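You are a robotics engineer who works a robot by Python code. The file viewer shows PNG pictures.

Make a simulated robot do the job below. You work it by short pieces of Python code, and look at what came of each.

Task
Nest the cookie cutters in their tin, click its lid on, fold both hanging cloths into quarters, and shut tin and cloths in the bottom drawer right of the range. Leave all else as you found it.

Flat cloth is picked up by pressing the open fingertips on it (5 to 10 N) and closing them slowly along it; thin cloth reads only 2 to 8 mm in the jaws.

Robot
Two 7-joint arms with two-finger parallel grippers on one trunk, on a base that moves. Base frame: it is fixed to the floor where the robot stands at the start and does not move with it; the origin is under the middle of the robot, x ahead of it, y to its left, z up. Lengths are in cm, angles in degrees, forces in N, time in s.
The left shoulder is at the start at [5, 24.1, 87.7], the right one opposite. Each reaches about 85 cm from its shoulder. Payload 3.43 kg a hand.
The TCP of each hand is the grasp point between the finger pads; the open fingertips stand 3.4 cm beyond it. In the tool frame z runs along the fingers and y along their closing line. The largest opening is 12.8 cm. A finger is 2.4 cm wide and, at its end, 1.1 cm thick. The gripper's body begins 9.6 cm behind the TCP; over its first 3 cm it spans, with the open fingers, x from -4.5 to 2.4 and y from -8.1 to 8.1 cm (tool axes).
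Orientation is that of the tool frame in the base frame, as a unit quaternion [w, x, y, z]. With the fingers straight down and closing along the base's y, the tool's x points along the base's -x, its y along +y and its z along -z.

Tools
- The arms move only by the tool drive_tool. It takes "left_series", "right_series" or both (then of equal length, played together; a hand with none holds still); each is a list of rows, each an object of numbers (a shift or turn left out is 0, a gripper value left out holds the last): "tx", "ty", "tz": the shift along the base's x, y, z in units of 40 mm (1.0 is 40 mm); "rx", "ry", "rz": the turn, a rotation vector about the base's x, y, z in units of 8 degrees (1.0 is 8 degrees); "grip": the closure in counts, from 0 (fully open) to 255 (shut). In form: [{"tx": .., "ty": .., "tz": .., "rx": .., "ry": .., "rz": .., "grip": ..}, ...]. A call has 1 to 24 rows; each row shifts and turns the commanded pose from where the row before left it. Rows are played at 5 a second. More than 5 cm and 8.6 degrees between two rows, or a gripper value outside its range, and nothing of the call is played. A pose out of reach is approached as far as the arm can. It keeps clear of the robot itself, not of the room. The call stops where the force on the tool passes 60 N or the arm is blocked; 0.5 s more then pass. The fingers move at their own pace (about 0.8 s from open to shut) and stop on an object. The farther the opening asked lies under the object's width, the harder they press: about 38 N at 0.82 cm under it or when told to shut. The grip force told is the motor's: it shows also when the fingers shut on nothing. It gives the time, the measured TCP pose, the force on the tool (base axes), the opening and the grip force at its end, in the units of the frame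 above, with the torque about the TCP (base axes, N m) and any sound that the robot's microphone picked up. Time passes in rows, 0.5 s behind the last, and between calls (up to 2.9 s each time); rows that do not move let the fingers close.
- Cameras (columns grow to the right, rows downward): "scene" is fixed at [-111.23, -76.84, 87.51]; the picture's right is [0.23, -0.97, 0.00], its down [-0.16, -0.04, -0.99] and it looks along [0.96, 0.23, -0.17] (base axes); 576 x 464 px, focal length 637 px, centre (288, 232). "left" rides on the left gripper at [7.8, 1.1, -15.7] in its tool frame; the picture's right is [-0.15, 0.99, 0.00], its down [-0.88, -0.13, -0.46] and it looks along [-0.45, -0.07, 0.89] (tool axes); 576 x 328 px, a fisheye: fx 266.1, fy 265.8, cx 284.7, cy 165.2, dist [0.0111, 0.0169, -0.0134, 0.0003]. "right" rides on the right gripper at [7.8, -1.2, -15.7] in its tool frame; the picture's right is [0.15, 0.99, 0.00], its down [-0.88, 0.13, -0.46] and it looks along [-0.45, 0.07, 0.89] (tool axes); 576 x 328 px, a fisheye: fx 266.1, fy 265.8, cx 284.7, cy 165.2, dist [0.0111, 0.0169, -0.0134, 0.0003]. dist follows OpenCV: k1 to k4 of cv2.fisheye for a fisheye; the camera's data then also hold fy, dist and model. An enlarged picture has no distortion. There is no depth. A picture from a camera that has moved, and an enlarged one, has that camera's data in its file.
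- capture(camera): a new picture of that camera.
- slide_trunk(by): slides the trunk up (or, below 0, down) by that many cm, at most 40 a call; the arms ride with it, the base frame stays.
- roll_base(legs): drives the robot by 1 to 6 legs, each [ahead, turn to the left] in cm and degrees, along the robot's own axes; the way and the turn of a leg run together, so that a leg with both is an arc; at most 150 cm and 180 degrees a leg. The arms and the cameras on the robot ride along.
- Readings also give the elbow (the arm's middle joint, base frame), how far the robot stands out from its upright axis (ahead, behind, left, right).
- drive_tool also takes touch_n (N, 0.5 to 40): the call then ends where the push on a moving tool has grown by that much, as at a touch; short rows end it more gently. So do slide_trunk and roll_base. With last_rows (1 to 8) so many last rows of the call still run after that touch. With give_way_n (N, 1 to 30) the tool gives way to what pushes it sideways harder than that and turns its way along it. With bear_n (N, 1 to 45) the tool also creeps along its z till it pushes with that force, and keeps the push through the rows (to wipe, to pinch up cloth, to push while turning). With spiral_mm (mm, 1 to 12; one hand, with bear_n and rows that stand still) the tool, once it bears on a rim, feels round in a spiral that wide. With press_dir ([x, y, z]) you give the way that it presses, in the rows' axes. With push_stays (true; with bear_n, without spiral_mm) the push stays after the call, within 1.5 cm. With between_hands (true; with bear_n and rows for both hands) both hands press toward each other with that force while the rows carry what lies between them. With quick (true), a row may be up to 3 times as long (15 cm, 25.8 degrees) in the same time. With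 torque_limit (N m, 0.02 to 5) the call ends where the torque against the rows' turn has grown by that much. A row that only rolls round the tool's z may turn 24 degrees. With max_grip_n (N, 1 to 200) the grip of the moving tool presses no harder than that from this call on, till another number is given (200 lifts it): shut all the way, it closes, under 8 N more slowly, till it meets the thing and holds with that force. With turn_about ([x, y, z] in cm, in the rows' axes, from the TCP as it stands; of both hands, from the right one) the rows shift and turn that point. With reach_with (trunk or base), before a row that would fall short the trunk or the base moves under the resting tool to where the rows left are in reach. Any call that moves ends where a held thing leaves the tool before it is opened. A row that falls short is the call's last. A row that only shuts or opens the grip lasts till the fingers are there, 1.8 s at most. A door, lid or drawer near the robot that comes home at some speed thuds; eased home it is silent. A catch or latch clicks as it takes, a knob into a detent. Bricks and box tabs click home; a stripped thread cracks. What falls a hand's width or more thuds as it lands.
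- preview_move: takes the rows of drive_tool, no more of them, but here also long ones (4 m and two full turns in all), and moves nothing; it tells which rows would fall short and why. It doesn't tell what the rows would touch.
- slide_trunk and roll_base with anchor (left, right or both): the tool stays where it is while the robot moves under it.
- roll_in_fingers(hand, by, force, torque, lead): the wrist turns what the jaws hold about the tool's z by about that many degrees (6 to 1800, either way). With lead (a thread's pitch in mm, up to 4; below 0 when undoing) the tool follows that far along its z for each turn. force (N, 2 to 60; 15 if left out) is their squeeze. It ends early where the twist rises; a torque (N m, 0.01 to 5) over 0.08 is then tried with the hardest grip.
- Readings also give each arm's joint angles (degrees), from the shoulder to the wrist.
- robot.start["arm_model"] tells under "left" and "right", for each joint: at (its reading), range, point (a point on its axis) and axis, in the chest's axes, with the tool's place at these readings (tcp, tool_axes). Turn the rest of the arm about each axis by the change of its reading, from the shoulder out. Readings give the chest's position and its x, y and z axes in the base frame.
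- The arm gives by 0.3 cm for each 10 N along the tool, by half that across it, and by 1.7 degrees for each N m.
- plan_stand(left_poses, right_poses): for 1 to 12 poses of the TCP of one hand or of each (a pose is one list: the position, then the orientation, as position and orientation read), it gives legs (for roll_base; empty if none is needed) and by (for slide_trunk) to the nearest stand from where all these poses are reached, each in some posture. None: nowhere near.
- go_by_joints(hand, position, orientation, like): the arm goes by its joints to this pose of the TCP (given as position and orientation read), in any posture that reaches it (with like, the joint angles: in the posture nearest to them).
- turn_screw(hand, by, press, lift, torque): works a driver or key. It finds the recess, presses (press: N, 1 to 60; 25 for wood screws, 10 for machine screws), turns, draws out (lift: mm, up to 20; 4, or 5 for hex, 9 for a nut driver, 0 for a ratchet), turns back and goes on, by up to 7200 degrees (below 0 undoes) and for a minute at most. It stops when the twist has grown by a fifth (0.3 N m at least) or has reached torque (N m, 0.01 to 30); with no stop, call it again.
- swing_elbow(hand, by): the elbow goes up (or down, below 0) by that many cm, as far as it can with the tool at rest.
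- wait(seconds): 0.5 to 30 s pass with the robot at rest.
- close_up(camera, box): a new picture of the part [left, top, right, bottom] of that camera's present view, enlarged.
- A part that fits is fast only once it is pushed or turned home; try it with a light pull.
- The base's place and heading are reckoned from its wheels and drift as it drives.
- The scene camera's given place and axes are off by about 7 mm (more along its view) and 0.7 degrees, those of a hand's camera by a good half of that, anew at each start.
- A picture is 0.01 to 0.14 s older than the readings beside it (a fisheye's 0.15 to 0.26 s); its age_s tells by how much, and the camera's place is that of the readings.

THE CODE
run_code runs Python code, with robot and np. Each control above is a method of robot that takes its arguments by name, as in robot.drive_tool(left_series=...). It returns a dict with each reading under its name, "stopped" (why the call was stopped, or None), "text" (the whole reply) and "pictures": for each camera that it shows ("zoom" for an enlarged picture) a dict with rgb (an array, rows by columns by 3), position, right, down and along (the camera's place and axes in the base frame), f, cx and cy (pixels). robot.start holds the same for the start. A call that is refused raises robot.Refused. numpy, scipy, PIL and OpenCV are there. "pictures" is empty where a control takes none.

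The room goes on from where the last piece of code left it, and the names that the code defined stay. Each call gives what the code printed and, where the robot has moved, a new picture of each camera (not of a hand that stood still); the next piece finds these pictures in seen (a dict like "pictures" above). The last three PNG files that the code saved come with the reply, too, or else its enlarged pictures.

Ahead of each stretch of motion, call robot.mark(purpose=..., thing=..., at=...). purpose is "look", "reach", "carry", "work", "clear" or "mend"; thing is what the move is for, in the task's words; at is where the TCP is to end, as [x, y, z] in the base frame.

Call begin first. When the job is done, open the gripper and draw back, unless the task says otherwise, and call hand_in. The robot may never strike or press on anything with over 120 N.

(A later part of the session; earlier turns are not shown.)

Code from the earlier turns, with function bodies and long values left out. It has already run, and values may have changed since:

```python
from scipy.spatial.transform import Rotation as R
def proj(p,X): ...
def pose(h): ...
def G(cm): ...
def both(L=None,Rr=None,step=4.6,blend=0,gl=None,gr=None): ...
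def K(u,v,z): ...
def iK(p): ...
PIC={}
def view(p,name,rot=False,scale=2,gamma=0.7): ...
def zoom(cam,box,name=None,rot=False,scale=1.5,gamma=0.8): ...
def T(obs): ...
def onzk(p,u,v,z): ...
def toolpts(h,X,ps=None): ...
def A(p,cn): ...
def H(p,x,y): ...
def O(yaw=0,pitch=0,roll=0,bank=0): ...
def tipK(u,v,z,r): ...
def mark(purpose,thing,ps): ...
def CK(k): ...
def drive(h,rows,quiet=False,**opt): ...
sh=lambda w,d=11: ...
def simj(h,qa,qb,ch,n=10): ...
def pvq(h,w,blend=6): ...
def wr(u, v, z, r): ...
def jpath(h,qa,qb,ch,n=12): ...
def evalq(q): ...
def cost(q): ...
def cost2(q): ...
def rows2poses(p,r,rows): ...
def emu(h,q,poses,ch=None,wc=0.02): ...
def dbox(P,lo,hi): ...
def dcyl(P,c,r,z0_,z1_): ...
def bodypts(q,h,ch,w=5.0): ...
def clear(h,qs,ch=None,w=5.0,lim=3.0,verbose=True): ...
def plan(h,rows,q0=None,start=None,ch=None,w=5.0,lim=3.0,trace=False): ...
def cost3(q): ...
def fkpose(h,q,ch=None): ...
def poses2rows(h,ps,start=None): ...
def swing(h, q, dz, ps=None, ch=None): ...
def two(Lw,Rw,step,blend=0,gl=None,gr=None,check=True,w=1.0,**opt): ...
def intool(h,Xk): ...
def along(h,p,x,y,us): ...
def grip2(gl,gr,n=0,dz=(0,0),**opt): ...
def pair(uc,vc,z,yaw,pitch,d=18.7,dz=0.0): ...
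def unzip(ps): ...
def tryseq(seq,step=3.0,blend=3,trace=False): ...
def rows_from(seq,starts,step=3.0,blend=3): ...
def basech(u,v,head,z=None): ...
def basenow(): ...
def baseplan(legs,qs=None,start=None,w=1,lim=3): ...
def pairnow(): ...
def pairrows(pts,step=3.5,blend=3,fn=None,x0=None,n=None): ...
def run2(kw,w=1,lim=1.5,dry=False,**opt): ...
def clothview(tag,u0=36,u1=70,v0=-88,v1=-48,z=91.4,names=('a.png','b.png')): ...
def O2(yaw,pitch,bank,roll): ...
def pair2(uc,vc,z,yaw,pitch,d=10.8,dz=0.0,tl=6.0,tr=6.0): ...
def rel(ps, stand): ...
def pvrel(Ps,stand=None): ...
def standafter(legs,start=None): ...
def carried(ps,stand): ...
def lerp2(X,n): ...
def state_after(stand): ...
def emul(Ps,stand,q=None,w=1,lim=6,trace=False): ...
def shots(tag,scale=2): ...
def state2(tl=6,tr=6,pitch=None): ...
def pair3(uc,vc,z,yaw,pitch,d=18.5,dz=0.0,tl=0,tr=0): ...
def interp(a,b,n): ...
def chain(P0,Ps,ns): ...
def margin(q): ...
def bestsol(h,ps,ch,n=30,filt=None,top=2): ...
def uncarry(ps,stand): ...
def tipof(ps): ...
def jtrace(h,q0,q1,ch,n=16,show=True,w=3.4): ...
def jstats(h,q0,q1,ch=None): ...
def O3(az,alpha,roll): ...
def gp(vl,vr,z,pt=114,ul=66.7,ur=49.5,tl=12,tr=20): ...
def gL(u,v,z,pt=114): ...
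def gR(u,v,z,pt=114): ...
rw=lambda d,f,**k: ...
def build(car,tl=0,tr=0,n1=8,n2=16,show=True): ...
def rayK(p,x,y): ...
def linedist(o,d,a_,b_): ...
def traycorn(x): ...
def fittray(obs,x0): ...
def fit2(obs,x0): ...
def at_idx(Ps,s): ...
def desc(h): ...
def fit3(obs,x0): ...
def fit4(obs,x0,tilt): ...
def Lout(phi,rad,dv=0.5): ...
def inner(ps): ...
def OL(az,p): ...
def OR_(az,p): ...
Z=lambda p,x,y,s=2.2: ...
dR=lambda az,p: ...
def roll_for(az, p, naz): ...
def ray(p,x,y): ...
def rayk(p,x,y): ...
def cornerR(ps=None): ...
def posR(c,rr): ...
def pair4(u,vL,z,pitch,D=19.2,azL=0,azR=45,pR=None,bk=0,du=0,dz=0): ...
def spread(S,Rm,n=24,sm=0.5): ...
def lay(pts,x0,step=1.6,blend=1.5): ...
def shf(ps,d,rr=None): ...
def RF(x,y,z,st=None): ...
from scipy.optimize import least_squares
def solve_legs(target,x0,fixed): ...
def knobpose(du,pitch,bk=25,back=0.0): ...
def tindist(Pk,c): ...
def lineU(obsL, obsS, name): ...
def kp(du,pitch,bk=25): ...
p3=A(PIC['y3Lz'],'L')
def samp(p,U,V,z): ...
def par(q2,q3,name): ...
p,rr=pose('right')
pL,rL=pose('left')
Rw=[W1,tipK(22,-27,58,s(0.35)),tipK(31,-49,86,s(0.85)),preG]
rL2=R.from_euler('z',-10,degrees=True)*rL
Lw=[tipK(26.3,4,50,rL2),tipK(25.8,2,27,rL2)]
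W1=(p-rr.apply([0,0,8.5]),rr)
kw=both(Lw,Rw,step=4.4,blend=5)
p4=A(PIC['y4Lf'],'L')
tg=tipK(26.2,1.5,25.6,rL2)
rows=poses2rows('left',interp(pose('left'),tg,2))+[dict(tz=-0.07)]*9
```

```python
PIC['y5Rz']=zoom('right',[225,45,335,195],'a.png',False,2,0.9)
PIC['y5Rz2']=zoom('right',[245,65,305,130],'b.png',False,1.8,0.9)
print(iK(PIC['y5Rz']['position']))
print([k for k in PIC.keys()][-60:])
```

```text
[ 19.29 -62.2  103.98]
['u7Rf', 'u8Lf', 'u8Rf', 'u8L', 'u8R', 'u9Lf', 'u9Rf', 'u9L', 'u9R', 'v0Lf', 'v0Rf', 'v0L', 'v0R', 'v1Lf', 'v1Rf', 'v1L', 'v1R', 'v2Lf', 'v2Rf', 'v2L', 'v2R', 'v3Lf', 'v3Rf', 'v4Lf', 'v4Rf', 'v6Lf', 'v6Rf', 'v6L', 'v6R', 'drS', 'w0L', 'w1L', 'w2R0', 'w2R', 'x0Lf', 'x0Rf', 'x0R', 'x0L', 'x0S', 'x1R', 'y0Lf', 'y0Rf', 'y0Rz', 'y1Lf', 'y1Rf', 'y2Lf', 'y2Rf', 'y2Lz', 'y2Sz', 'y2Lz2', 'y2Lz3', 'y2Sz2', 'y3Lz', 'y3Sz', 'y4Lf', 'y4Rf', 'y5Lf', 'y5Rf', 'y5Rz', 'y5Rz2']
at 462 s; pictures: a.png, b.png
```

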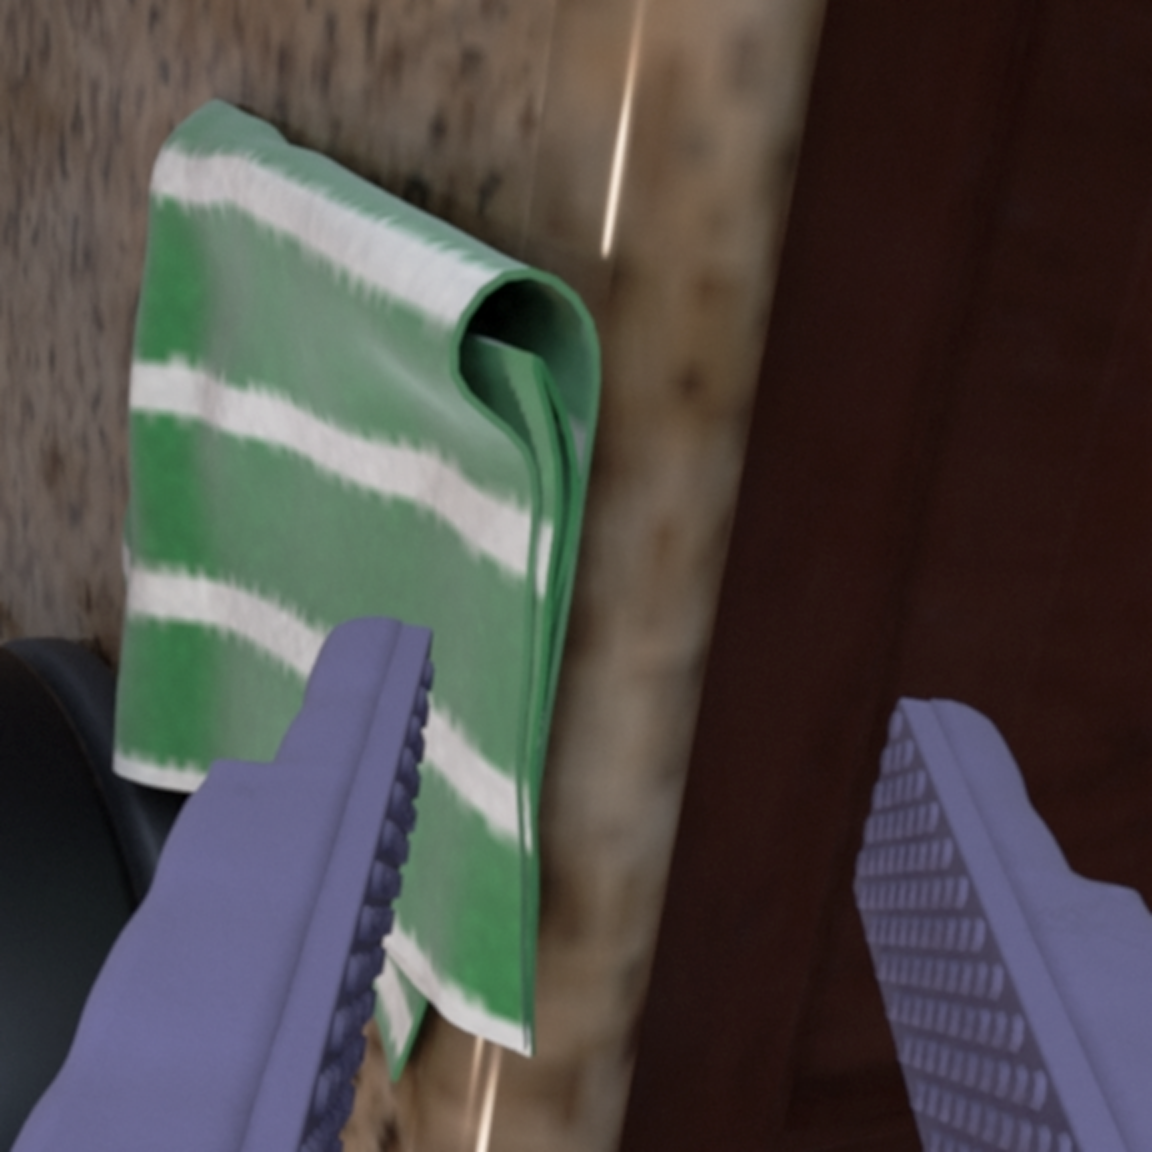

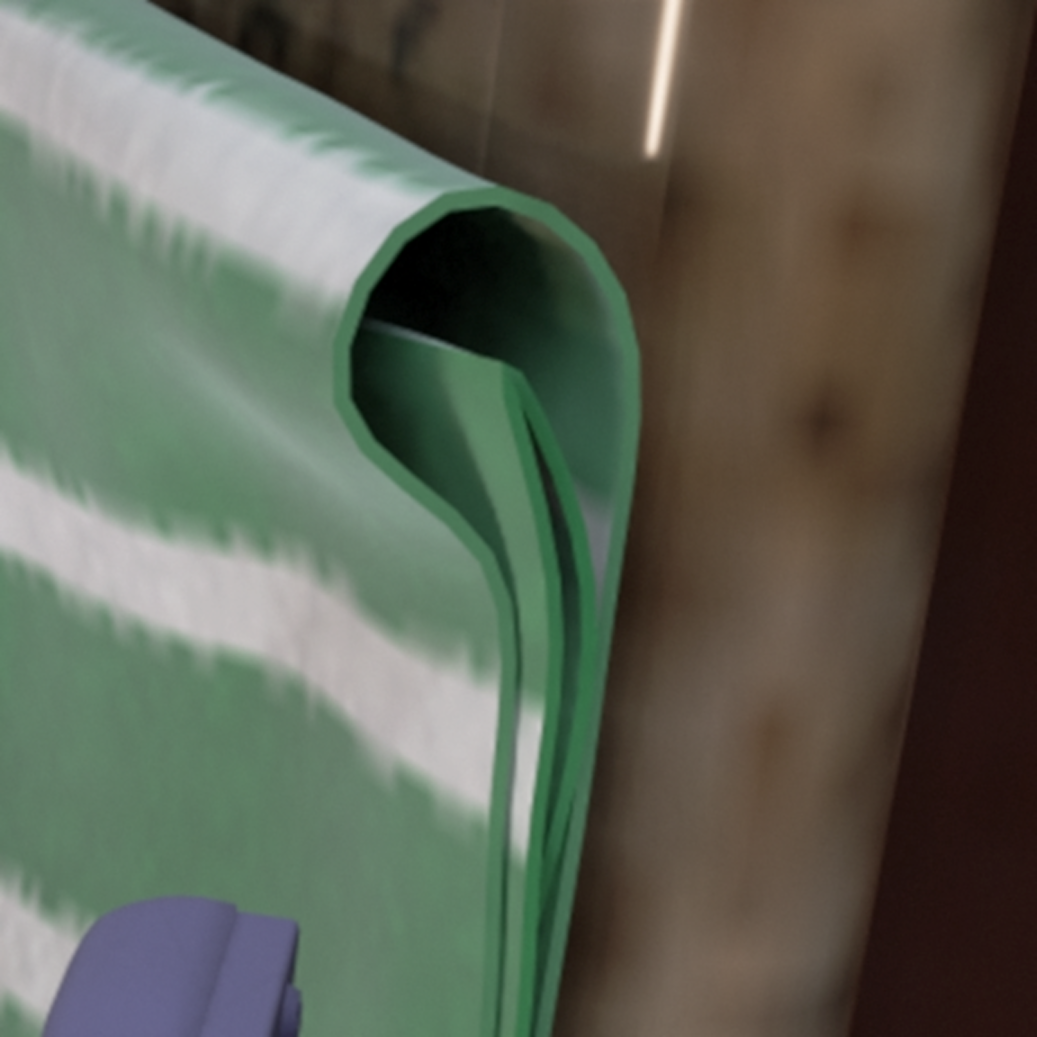

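```python
pz=A(PIC['y5Rz'],'R'); pz2=A(PIC['y5Rz2'],'R')
print('flat edge',[onzk(pz,x/2,y/2,91.2).round(2) for x,y in((552,60),(530,220))])
print('bullnose lower silhouette',[onzk(pz,x/2,y/2,88.0).round(2) for x,y in((826,5),(730,540),(618,1145))])
for nm,x,y in(('loop bottom',598,360),('loop top',455,365),('loop right',530,272),('inner fold',540,357),('top hem stripe',532,550),('2nd',545,560),('bottom',572,570),('hem mid',530,810),('left corner',532,1052),('flap corner',395,1078),('far left',115,772),('far right',218,100)):
    print(nm,[onzk(pz,x/2,y/2,z).round(1).tolist() for z in((91.3,91.7,92.1) if nm not in('loop top','loop right') else (92.5,93,93.5))])
view(PIC['w2R'],'a.png',False,1.7,0.9); view(PIC['x0R'],'b.png',False,1.7,0.9); view(PIC['w1L'],'c.png',False,1.7,0.9)
for k in('w2R','x0R','w1L'): print(k,iK(PIC[k]['position']).round(1))
```

```text
flat edge [array([ 44.01, -61.28,  91.2 ]), array([ 44.09, -59.19,  91.2 ])]
bullnose lower silhouette [array([ 42.4 , -62.48,  88.  ]), array([ 42.44, -55.06,  88.  ]), array([ 42.59, -43.94,  88.  ])]
loop bottom [[41.5, -57.8, 91.3], [40.8, -57.9, 91.7], [40.1, -58.1, 92.1]]
loop top [[43.3, -57.3, 92.5], [42.3, -57.5, 93.0], [41.3, -57.7, 93.5]]
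loop right [[41.5, -58.9, 92.5], [40.5, -59.0, 93.0], [39.6, -59.1, 93.5]]
inner fold [[43.1, -57.5, 91.3], [42.4, -57.6, 91.7], [41.6, -57.8, 92.1]]
top hem stripe [[42.6, -54.9, 91.3], [41.9, -55.1, 91.7], [41.2, -55.3, 92.1]]
2nd [[42.2, -54.8, 91.3], [41.5, -55.1, 91.7], [40.8, -55.3, 92.1]]
bottom [[41.4, -54.9, 91.3], [40.7, -55.2, 91.7], [40.0, -55.4, 92.1]]
hem mid [[41.6, -51.2, 91.3], [41.0, -51.5, 91.7], [40.3, -51.8, 92.1]]
left corner [[40.6, -47.6, 91.3], [39.9, -48.0, 91.7], [39.3, -48.4, 92.1]]
flap corner [[45.1, -44.4, 91.3], [44.3, -44.9, 91.7], [43.5, -45.5, 92.1]]
far left [[62.4, -43.1, 91.3], [61.0, -43.7, 91.7], [59.7, -44.3, 92.1]]
far right [[57.2, -59.3, 91.3], [56.0, -59.4, 91.7], [54.9, -59.5, 92.1]]
w2R [ 22.8 -87.3 107.2]
x0R [ 14.  -33.4 107.2]
w1L [ 63.7 -93.7 119.7]
at 462 s; pictures: a.png, b.png, c.png
```

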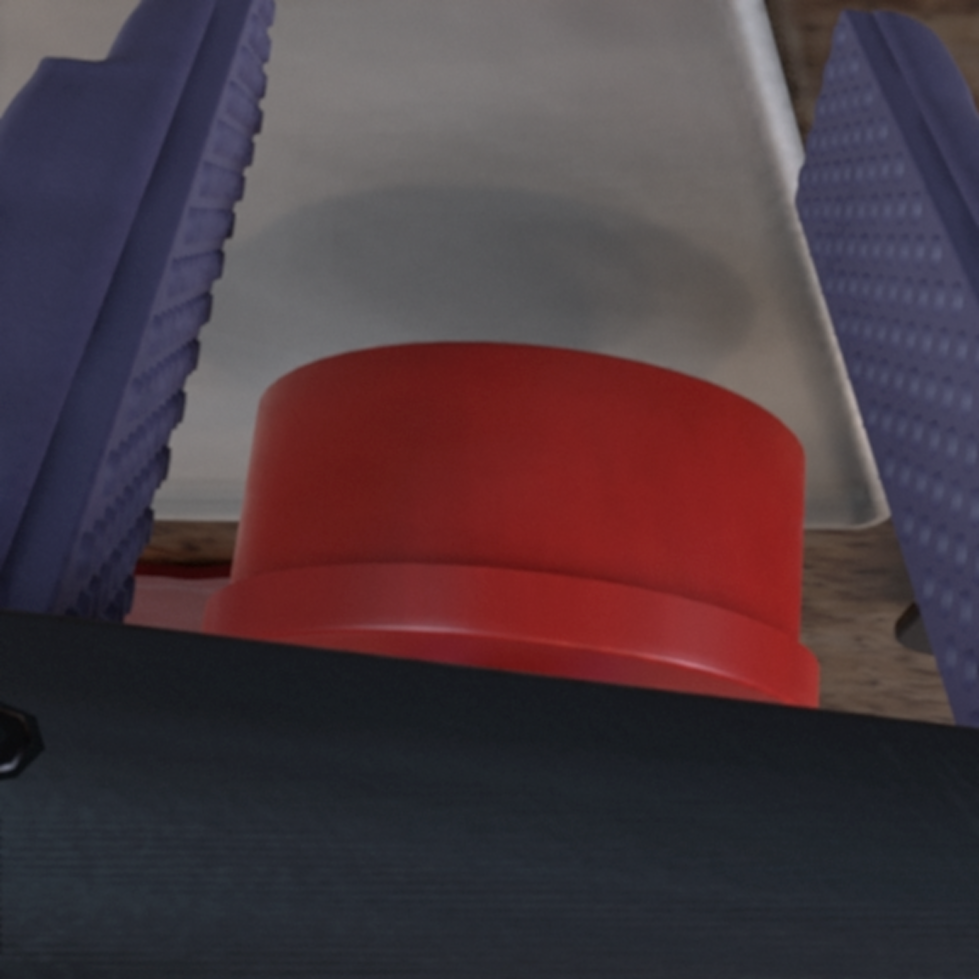

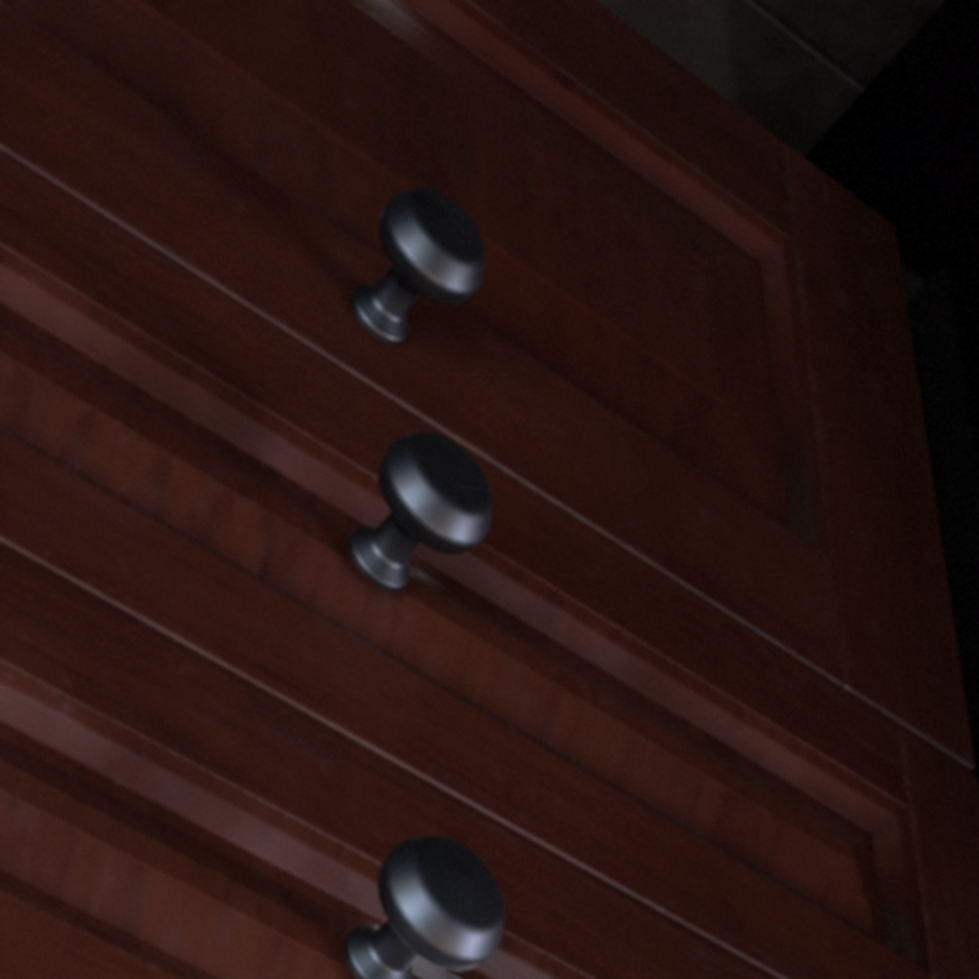

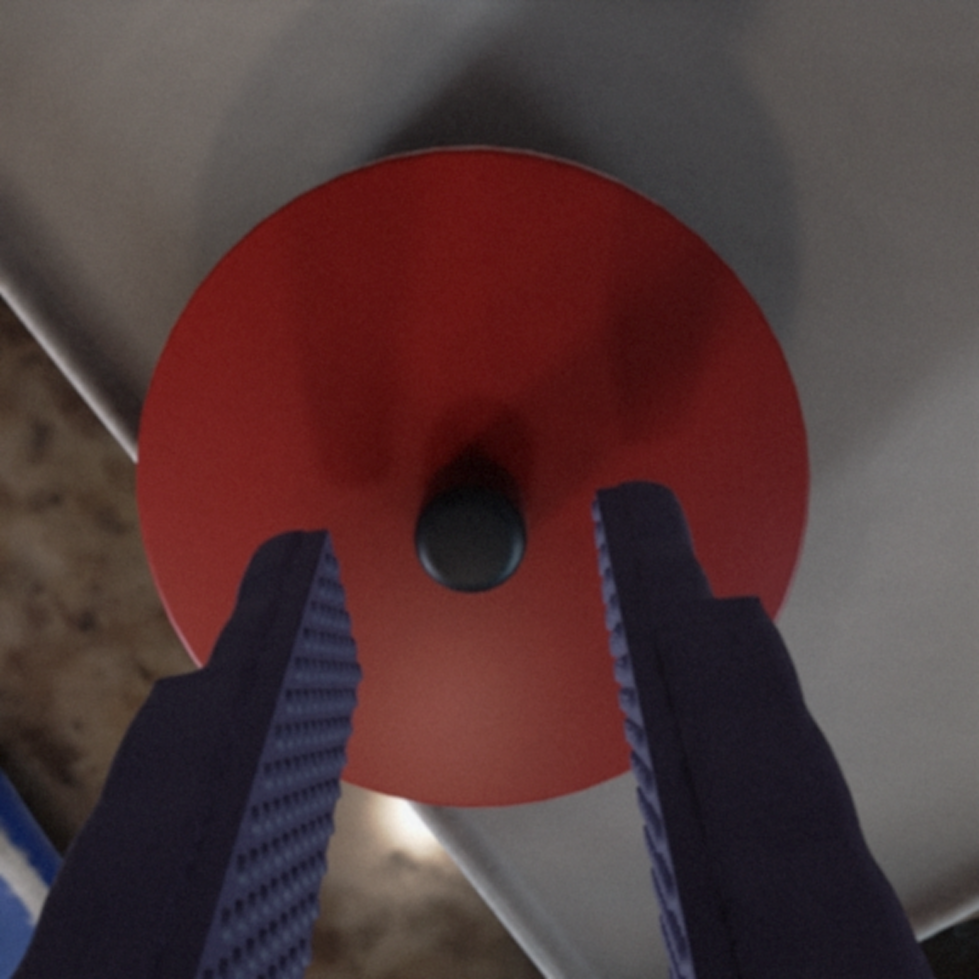

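```python
def lowpad(u,v,z,rr,w):
    # pose whose lower pad's end edge is at (u,v,z)
    y=iK(rr.apply([0,1,0])); y=y*np.sign(y[2]); return tipK(*(np.array([u,v,z])+y*w/2),rr)
rS=O(0,75,-90)
Rw=[lowpad(40.6,-55,90.55,rS,3.2)]
pL,rL=pose('left')
Lw=[tipK(26.0,2.5,42,rL),tipK(27,16,57,O(-15,22,180))]
kw=both(Lw,Rw,step=4.4,blend=6,gr=G(3.2))
kw['left_series']=[dict(grip=G(4.5))]+kw['left_series']; kw['right_series']=[dict(tx=0.0)]+kw['right_series']
mark('clear','tin',Lw[-1])
run2(kw,w=3.2,lim=3.0,dry=True)
```

```text
left 12 rows; max err 0.0 0.0 end q [ 104.   82. -110.  122.   80.  -64. -156.] elbow [-8. 35. 85.]
   left close: {}
right 12 rows; max err 0.0 0.0 end q [ 96.  84. -64. 127.  55. -63. -39.] elbow [ -4. -74.  86.]
   right close: {('fingers', 'counter'): (1.0, 11)}
  -> every row is in reach
at 462 s; pictures: scene
```

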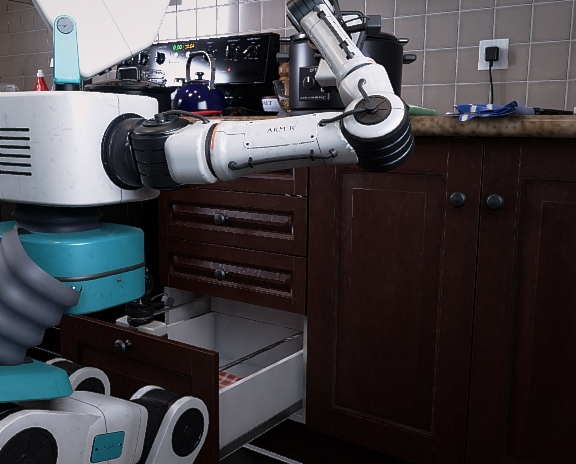

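```python
Lw=[tipK(26.0,2.5,42,rL),tipK(27,16,57,O(-5,22,180))]
kw=both(Lw,Rw,step=4.4,blend=6,gr=G(3.2))
kw['left_series']=[dict(grip=G(4.5))]+kw['left_series']; kw['right_series']=[dict(tx=0.0)]+kw['right_series']
r=run2(kw,w=3.2,lim=3.0)
shots('y6')
PIC['y6Rz']=zoom('right',[235,70,345,190],'c.png',False,2,0.9)
```

```text
left 12 rows; max err 0.0 0.0 end q [ 104.   81. -110.  124.   75.  -66. -141.] elbow [-7. 35. 85.]
   left close: {}
right 12 rows; max err 0.0 0.0 end q [ 96.  84. -64. 127.  55. -63. -39.] elbow [ -4. -74.  86.]
   right close: {('fingers', 'counter'): (1.0, 11)}
  -> every row is in reach
t 465.2 stopped: None {}
  left tip [26.92 16.05 56.92] F [2.6, -0.2, 0.2] T [0.14, 0.42, 0.09] open 4.54 gf 0.1 elb [-7. 35. 86.] j [107, 80, -114, 124, 75, -66, -140]
  right tip [ 40.93 -54.94  92.08] F [0.6, -2.2, 0.1] T [-0.12, -0.25, 0.41] open 3.2 gf 0.1 elb [ -4. -74.  86.] j [95, 84, -62, 127, 55, -64, -39]
   {'stops so far': 1}
at 465 s; pictures: scene, right, left, a.png, b.png, c.png
```

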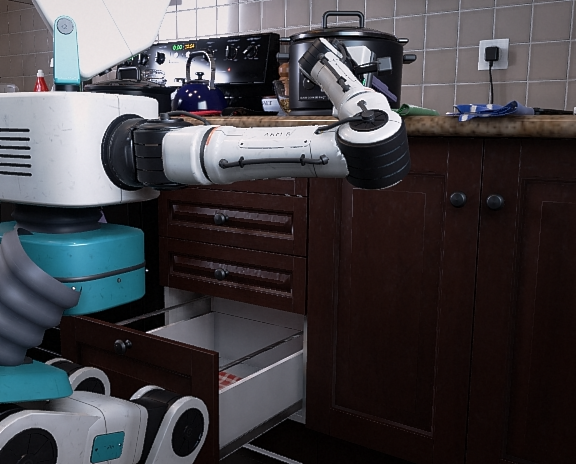

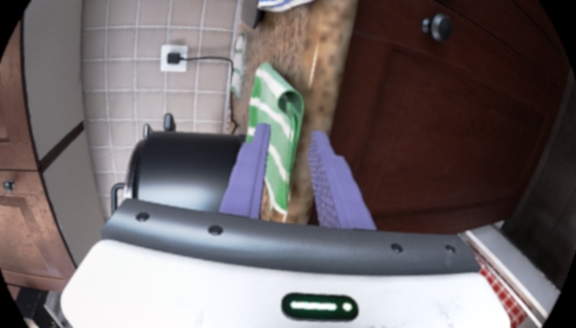

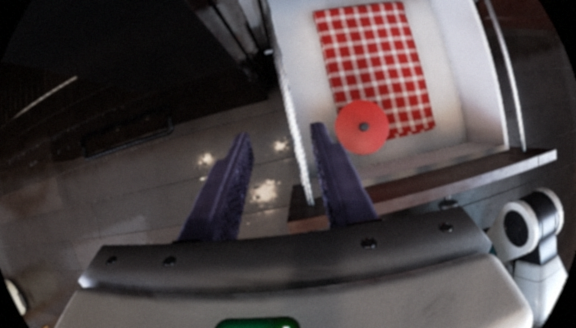

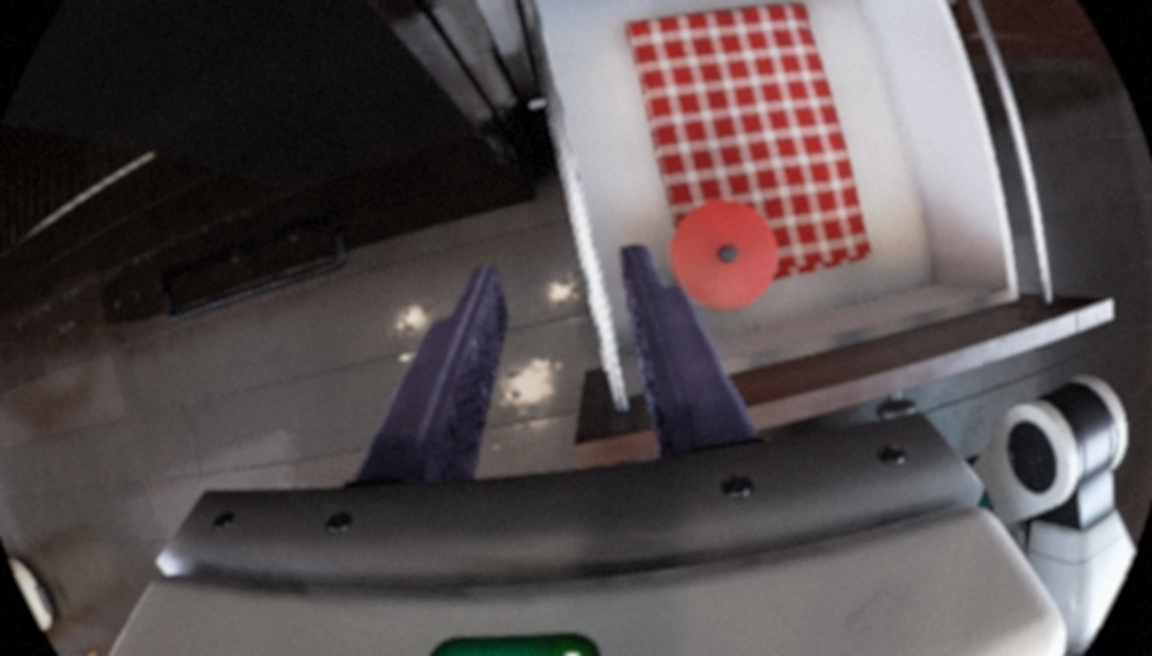

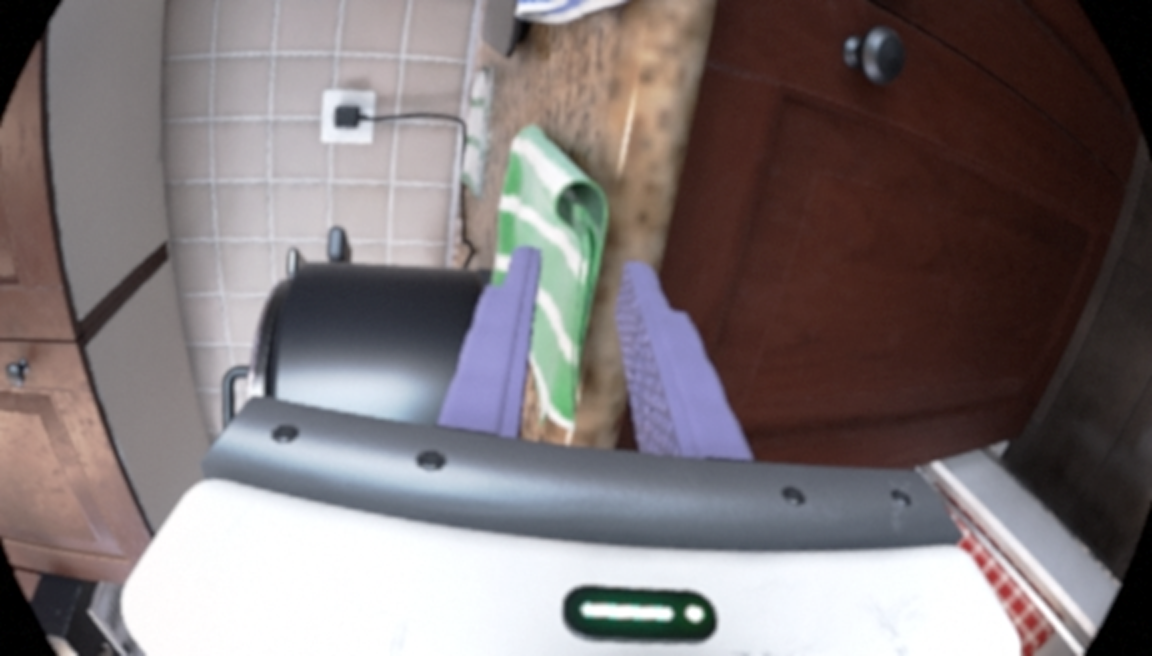

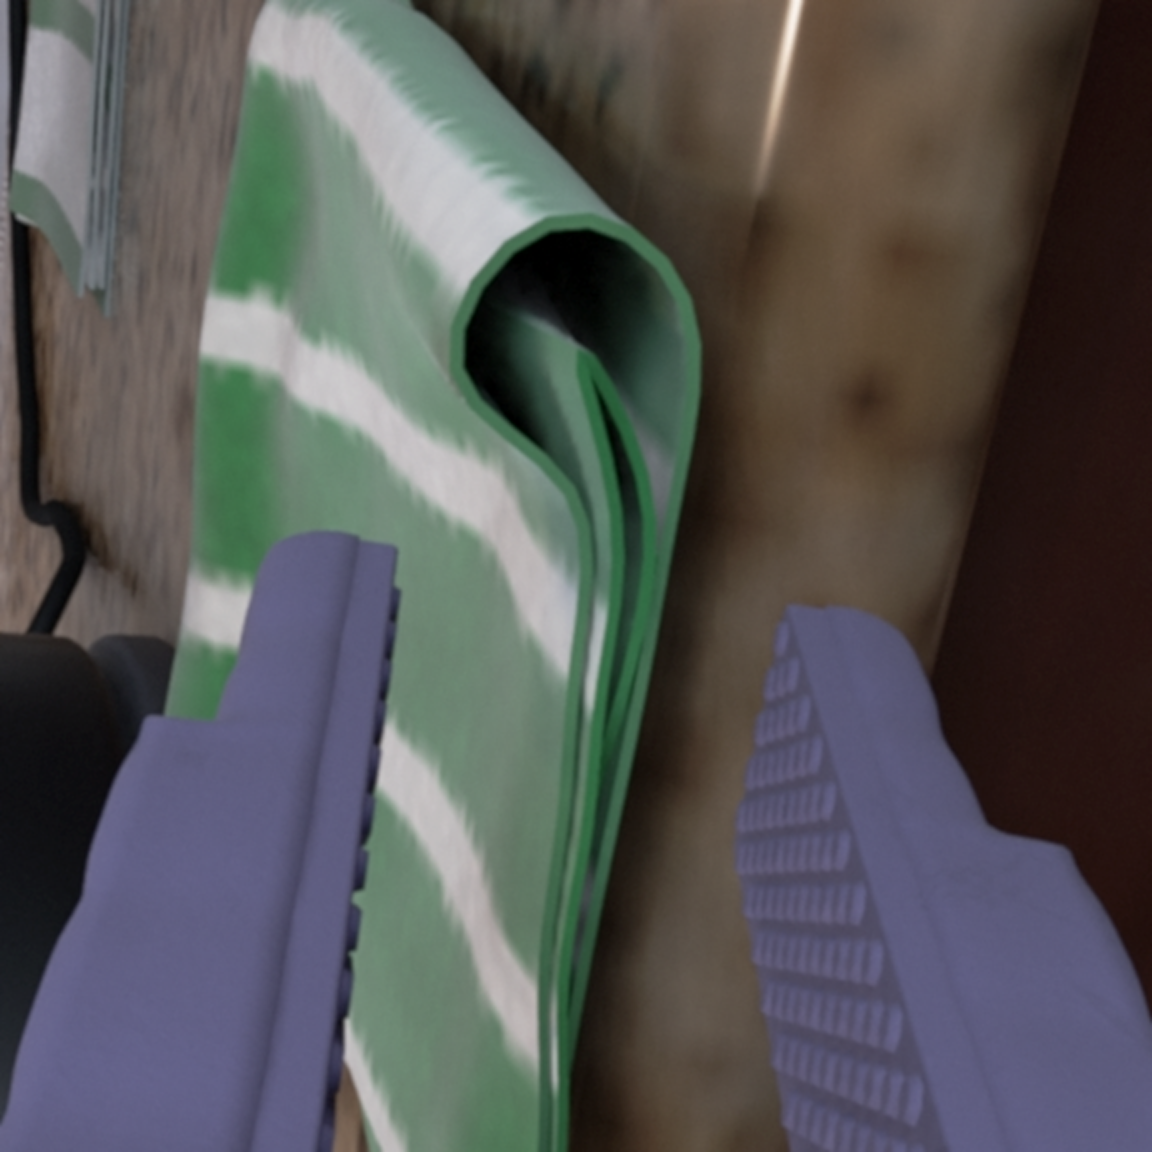

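```python
a5=A(PIC['y5Rz'],'R'); a6=A(PIC['y6Rz'],'R')
for nm,q5,q6 in(('inner fold',(541,357),(587,349)),('top stripe a',(528,510),(578,595)),('top stripe b',(526,583),(566,680)),('2nd a',(550,522),(604,605)),('2nd b',(544,597),(592,712)),('loop top',(457,368),(455,365)),('loop bottom',(600,362),(702,365)),('spot',(688,383),(862,398)),('top stripe2 b',(520,843),(538,1075))):
    print(nm,*T([H(a5,*q5),H(a6,*q6)]))
# bottom hem: closest approach of the two views' planes at given v
for v in(-57,-56,-55,-54,-53):
    def res(x):
        out=[]
        for p,pts in((a5,[(600,380),(592,445),(581,505),(572,580),(559,680),(547,760),(540,810)]),(a6,[(701,385),(688,470),(670,560),(655,660),(633,770),(608,880),(585,990)])):
            q=(proj(p,K(x[0],v,x[1]))+0.25)*2; pts=np.array(pts,float); out.append(q[0]-np.interp(q[1],pts[:,1],pts[:,0]))
        return out
    s=least_squares(res,[41.4,91.3]); print('bottom hem',v,s.x.round(2))
for pt in([1.2,1.6,3.4],[1.2,-1.6,3.4]):
    X=toolpts('right',pt); print(iK(X).round(2),((proj(a6,X)+0.25)*2).round(0))
```

```text
inner fold [ 41.69 -57.79  92.11] [0.03, 0.03]
top stripe a [ 42.22 -55.49  91.67] [0.08, 0.08]
top stripe b [ 42.31 -54.5   91.56] [0.05, 0.05]
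2nd a [ 41.95 -55.45  91.47] [0.03, 0.03]
2nd b [ 42.05 -54.34  91.36] [0.03, 0.03]
loop top [ 41.96 -57.51  93.17] [0.03, 0.03]
loop bottom [ 42.31 -57.61  90.82] [0.03, 0.03]
spot [ 42.95 -57.27  88.93] [0.04, 0.04]
top stripe2 b [ 41.77 -50.56  91.36] [0.03, 0.03]
bottom hem -57 [42.02 90.92]
bottom hem -56 [42.12 90.88]
bottom hem -55 [42.27 90.79]
bottom hem -54 [42.17 90.83]
bottom hem -53 [41.96 90.94]
[ 40.51 -56.14  90.53] [771. 594.]
[ 41.35 -56.13  93.62] [399. 539.]
at 465 s; pictures: none, as the robot has not moved
```

```python
mark('reach','green cloth',lowpad(44.2,-55,92.4,rS,3.2))
du_=K(1,0,0)/4
r=drive('right',[rw(du_,0.5),rw(du_,0.5)]+[rw(du_,0.22)]*8,touch_n=5)
print('low pad',iK(toolpts('right',[0,1.6,3.4])).round(2))
PIC['y7Rz']=zoom('right',[235,70,345,190],'c.png',False,1.7,0.9)
```

```text
t 467.4 stopped: stopped in row 8 (right hand): the force on the tool changed by as much as was asked; the commanded pose now lies on the row's line, as far along as the tool got {}
  right tip [ 42.88 -54.96  92.17] F [-0.6, -1.5, 0.9] T [-0.07, 0.21, 0.11] open 3.2 gf 0.1 elb [ -2. -74.  86.] j [94, 81, -63, 123, 54, -63, -40]
   {'stops so far': 1, 'stopped in row 8 (right hand)': "the force on the tool changed by as much as was asked; the commanded pose now lies on the row's line, as far along as the tool got"}
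low pad [ 42.47 -54.96  90.62]
at 467 s; pictures: scene, right, c.png
```

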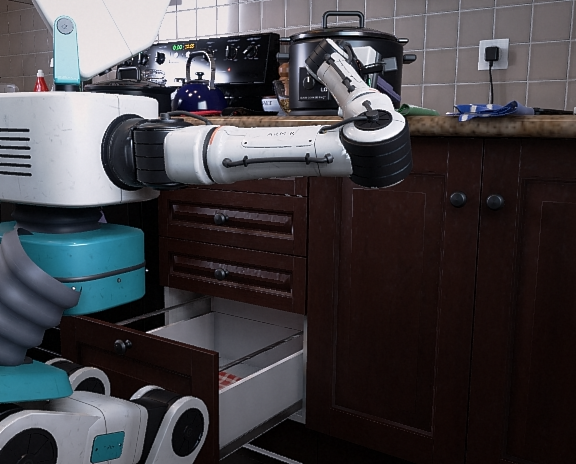

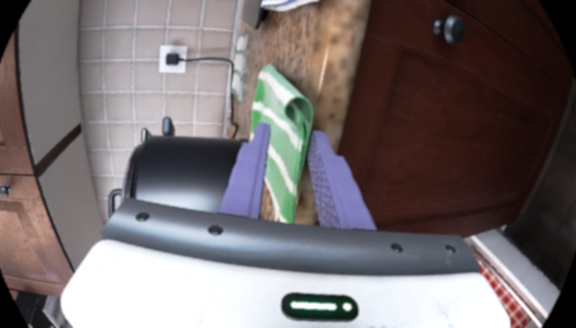

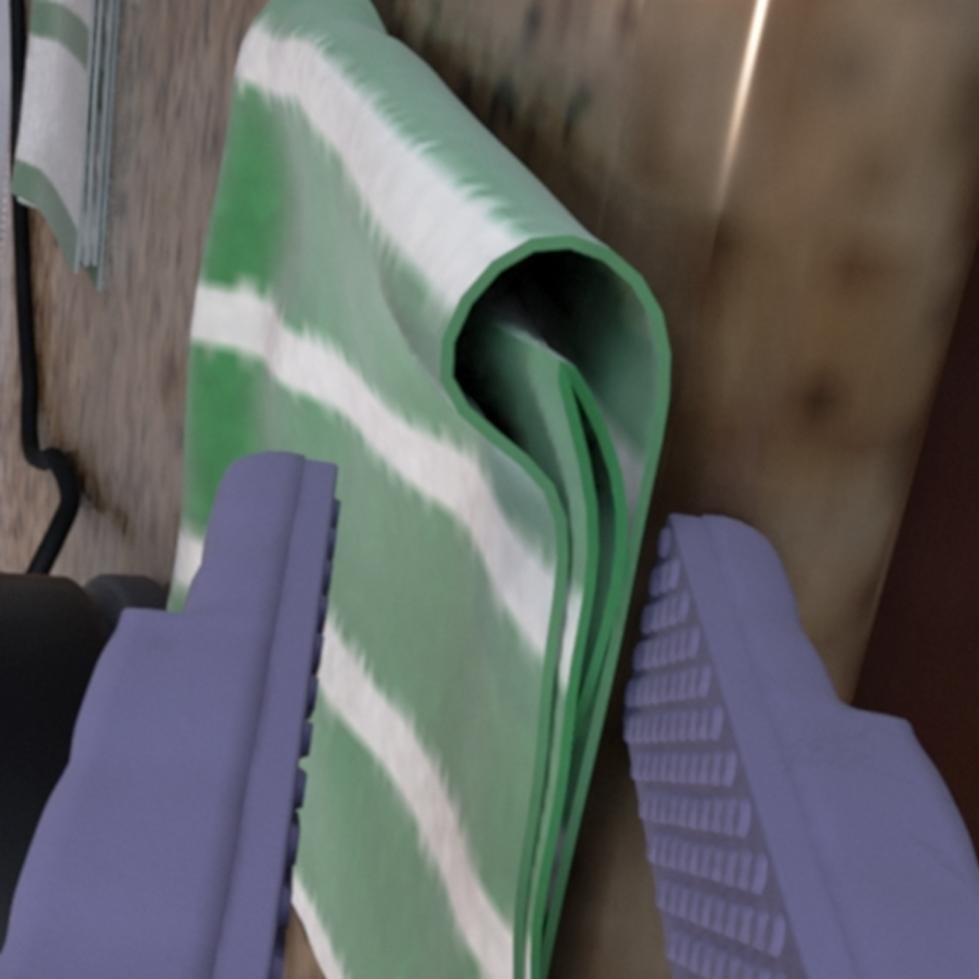

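```python
a7=A(PIC['y7Rz'],'R'); Z7=lambda x,y:Z(a7,x,y,1.7)
for nm,q5,q6,q7 in(('inner fold',(541,357),(587,349),(568,362)),('top stripe b',(526,583),(566,680),(545,662)),('2nd b',(544,597),(592,712),(568,693)),('loop bottom',(600,362),(702,365),(671,357)),('spot',(688,383),(862,398),(815,398))):
    print(nm,*T([H(a5,*q5),H(a6,*q6),Z7(*q7)]),'|',*T([H(a6,*q6),Z7(*q7)]))
```

```text
inner fold [ 41.73 -57.77  92.08] [0.03, 0.04, 0.02] | [ 44.06 -57.15  91.28] [0.08, 0.08]
top stripe b [ 42.36 -54.47  91.52] [0.04, 0.07, 0.03] | [ 43.69 -53.91  91.05] [0.09, 0.09]
2nd b [ 42.   -54.33  91.36] [0.03, 0.04, 0.06] | [ 43.22 -53.77  90.9 ] [0.09, 0.09]
loop bottom [ 42.56 -57.59  90.71] [0.05, 0.08, 0.06] | [ 47.54 -56.28  88.71] [0.13, 0.13]
spot [ 43.05 -57.23  88.86] [0.05, 0.06, 0.02] | [ 45.25 -56.62  87.8 ] [0.1, 0.1]
at 467 s; pictures: none, as the robot has not moved
```

```python
ps=[lowpad(u,-55,z,rS,3.2) for u,z in((42.45,90.85),(42.5,91.1),(42.62,91.35),(42.8,91.6))]
r=drive('right',poses2rows('right',ps),touch_n=6)
print('low pad',iK(toolpts('right',[0,1.6,3.4])).round(2))
PIC['y8Rz']=zoom('right',[235,70,345,190],'c.png',False,1.7,0.9)
```

```text
t 468.7 stopped: stopped in row 4 (right hand): the force on the tool changed by as much as was asked; the commanded pose now lies on the row's line, as far along as the tool got {}
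  right tip [ 42.89 -55.02  92.51] F [0.1, -2.2, 0.6] T [0.07, 0.06, 0.28] open 3.2 gf 0.2 elb [ -2. -74.  86.] j [95, 81, -62, 123, 55, -64, -40]
   {'stops so far': 1, 'stopped in row 4 (right hand)': "the force on the tool changed by as much as was asked; the commanded pose now lies on the row's line, as far along as the tool got"}
low pad [ 42.46 -55.02  90.96]
at 469 s; pictures: scene, right, c.png
```

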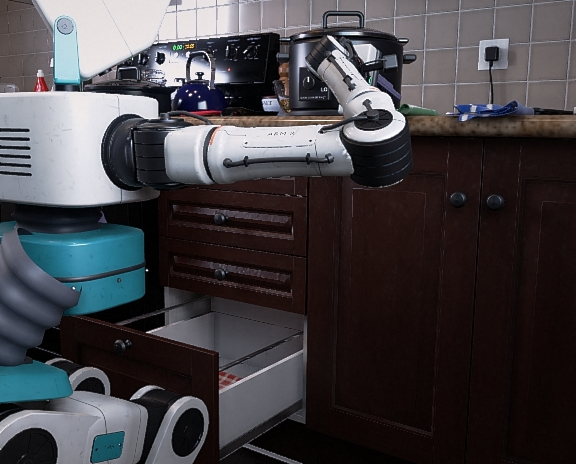

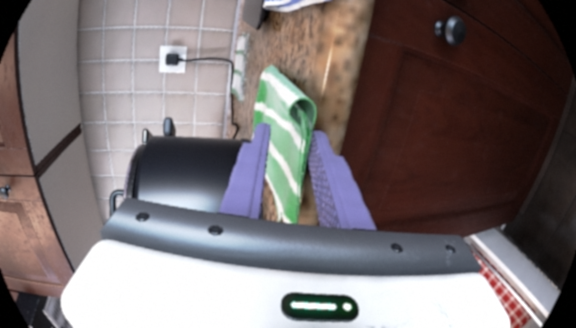

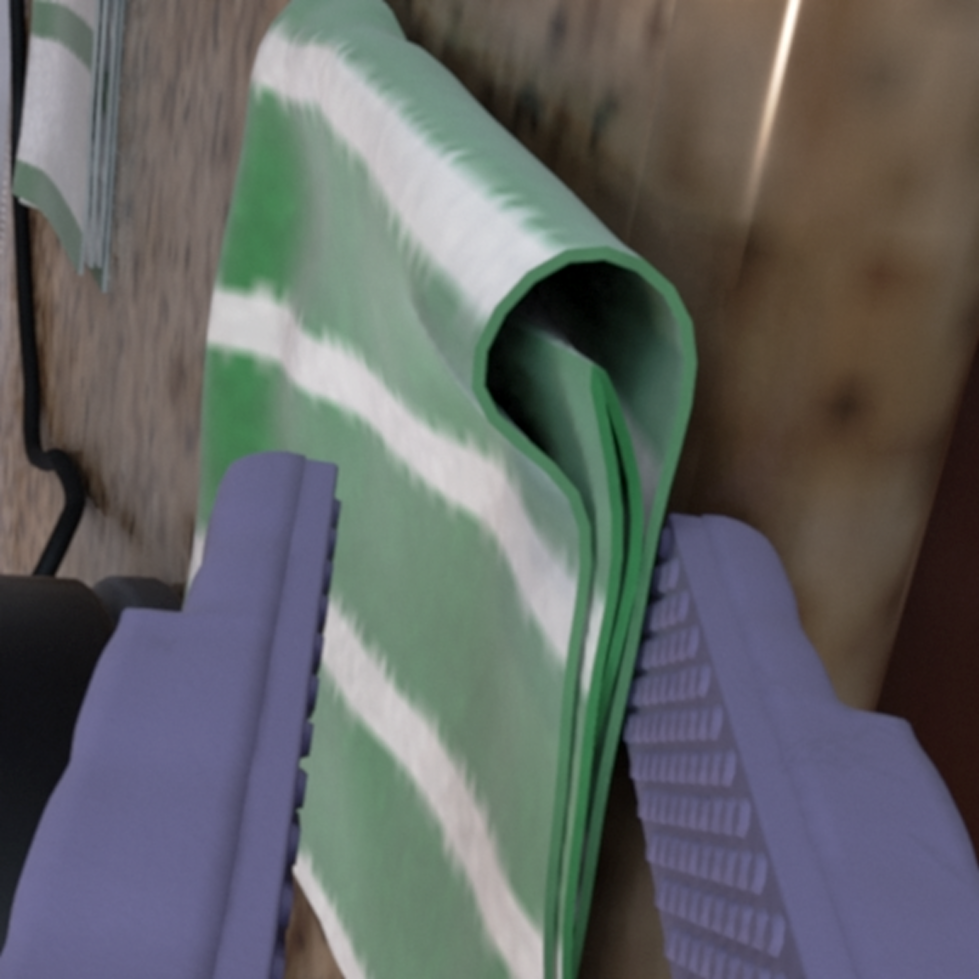

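```python
ps=[lowpad(u,-55,z,rS,3.2) for u,z in((42.40,91.25),(42.43,91.6),(42.52,91.95),(42.68,92.25),(42.95,92.45),(43.3,92.5))]
r=drive('right',poses2rows('right',ps),touch_n=8)
print('low pad',iK(toolpts('right',[0,1.6,3.4])).round(2))
PIC['y9Rz']=zoom('right',[235,70,345,190],'c.png',False,1.7,0.9)
```

```text
t 470.4 stopped: None {}
  right tip [ 43.6  -54.99  94.06] F [-0.1, -2.2, 0.6] T [-0.03, 0.05, 0.27] open 3.2 gf 0.1 elb [ -1. -74.  86.] j [95, 79, -61, 120, 55, -64, -42]
   {'stops so far': 1}
low pad [ 43.2  -54.99  92.51]
at 470 s; pictures: scene, right, c.png
```

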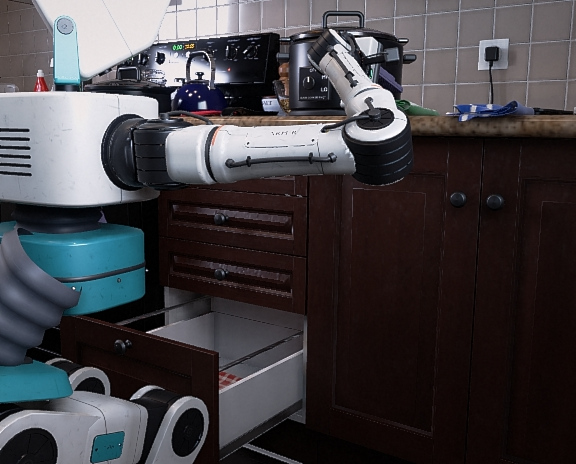

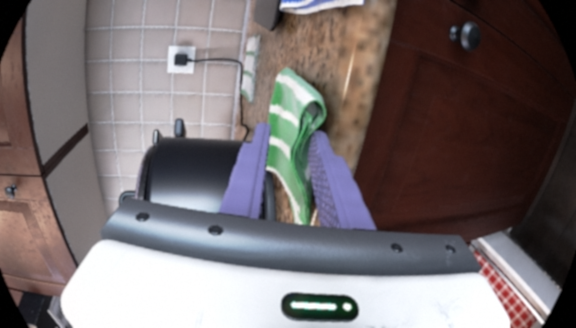

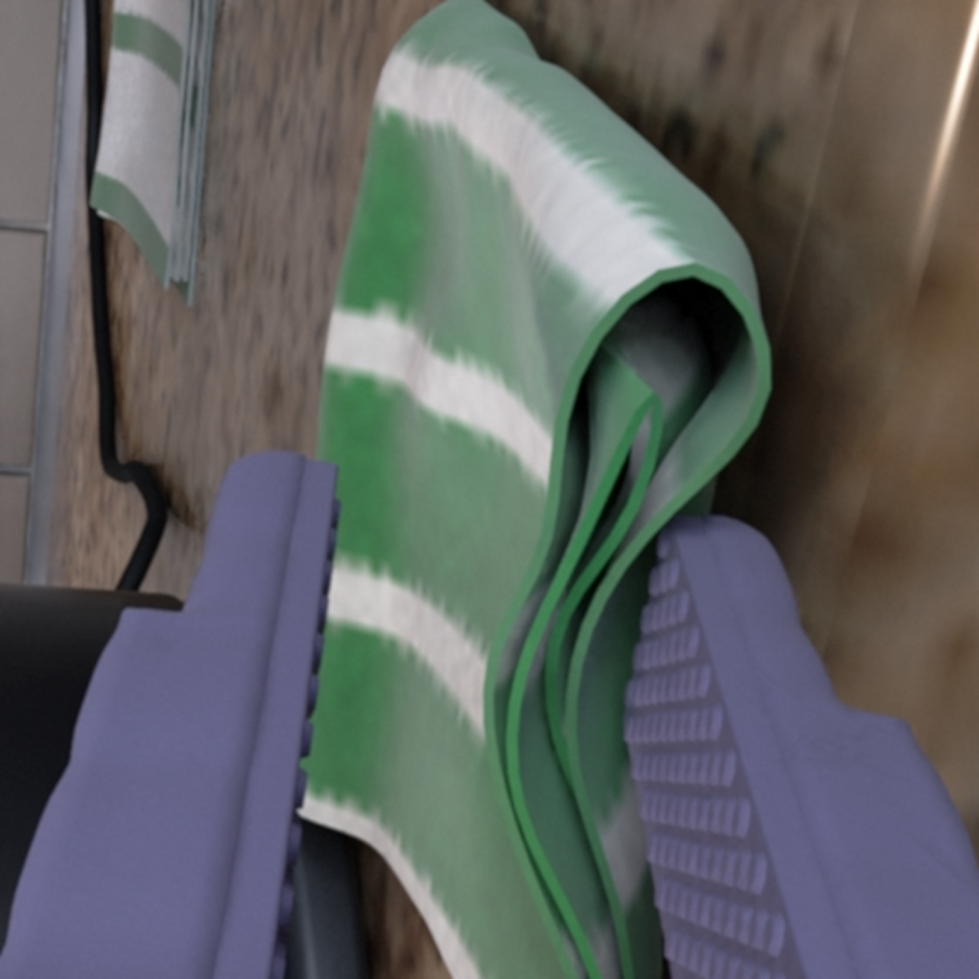

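```python
ps=[lowpad(u,-55,z,rS,3.2) for u,z in((43.7,92.35),(44.2,92.3),(44.7,92.3))]
r=drive('right',poses2rows('right',ps),touch_n=8)
print('low pad',iK(toolpts('right',[0,1.6,3.4])).round(2))
PIC['z0Rz']=zoom('right',[225,60,355,200],'c.png',False,1.7,0.9)
```

```text
t 471.4 stopped: None {}
  right tip [ 45.18 -55.05  93.82] F [0.3, -2.6, 0.8] T [0.07, 0.06, 0.51] open 3.2 gf 0.0 elb [  0. -73.  86.] j [95, 76, -62, 117, 54, -64, -43]
   {'stops so far': 1}
low pad [ 44.76 -55.04  92.28]
at 471 s; pictures: scene, right, c.png
```

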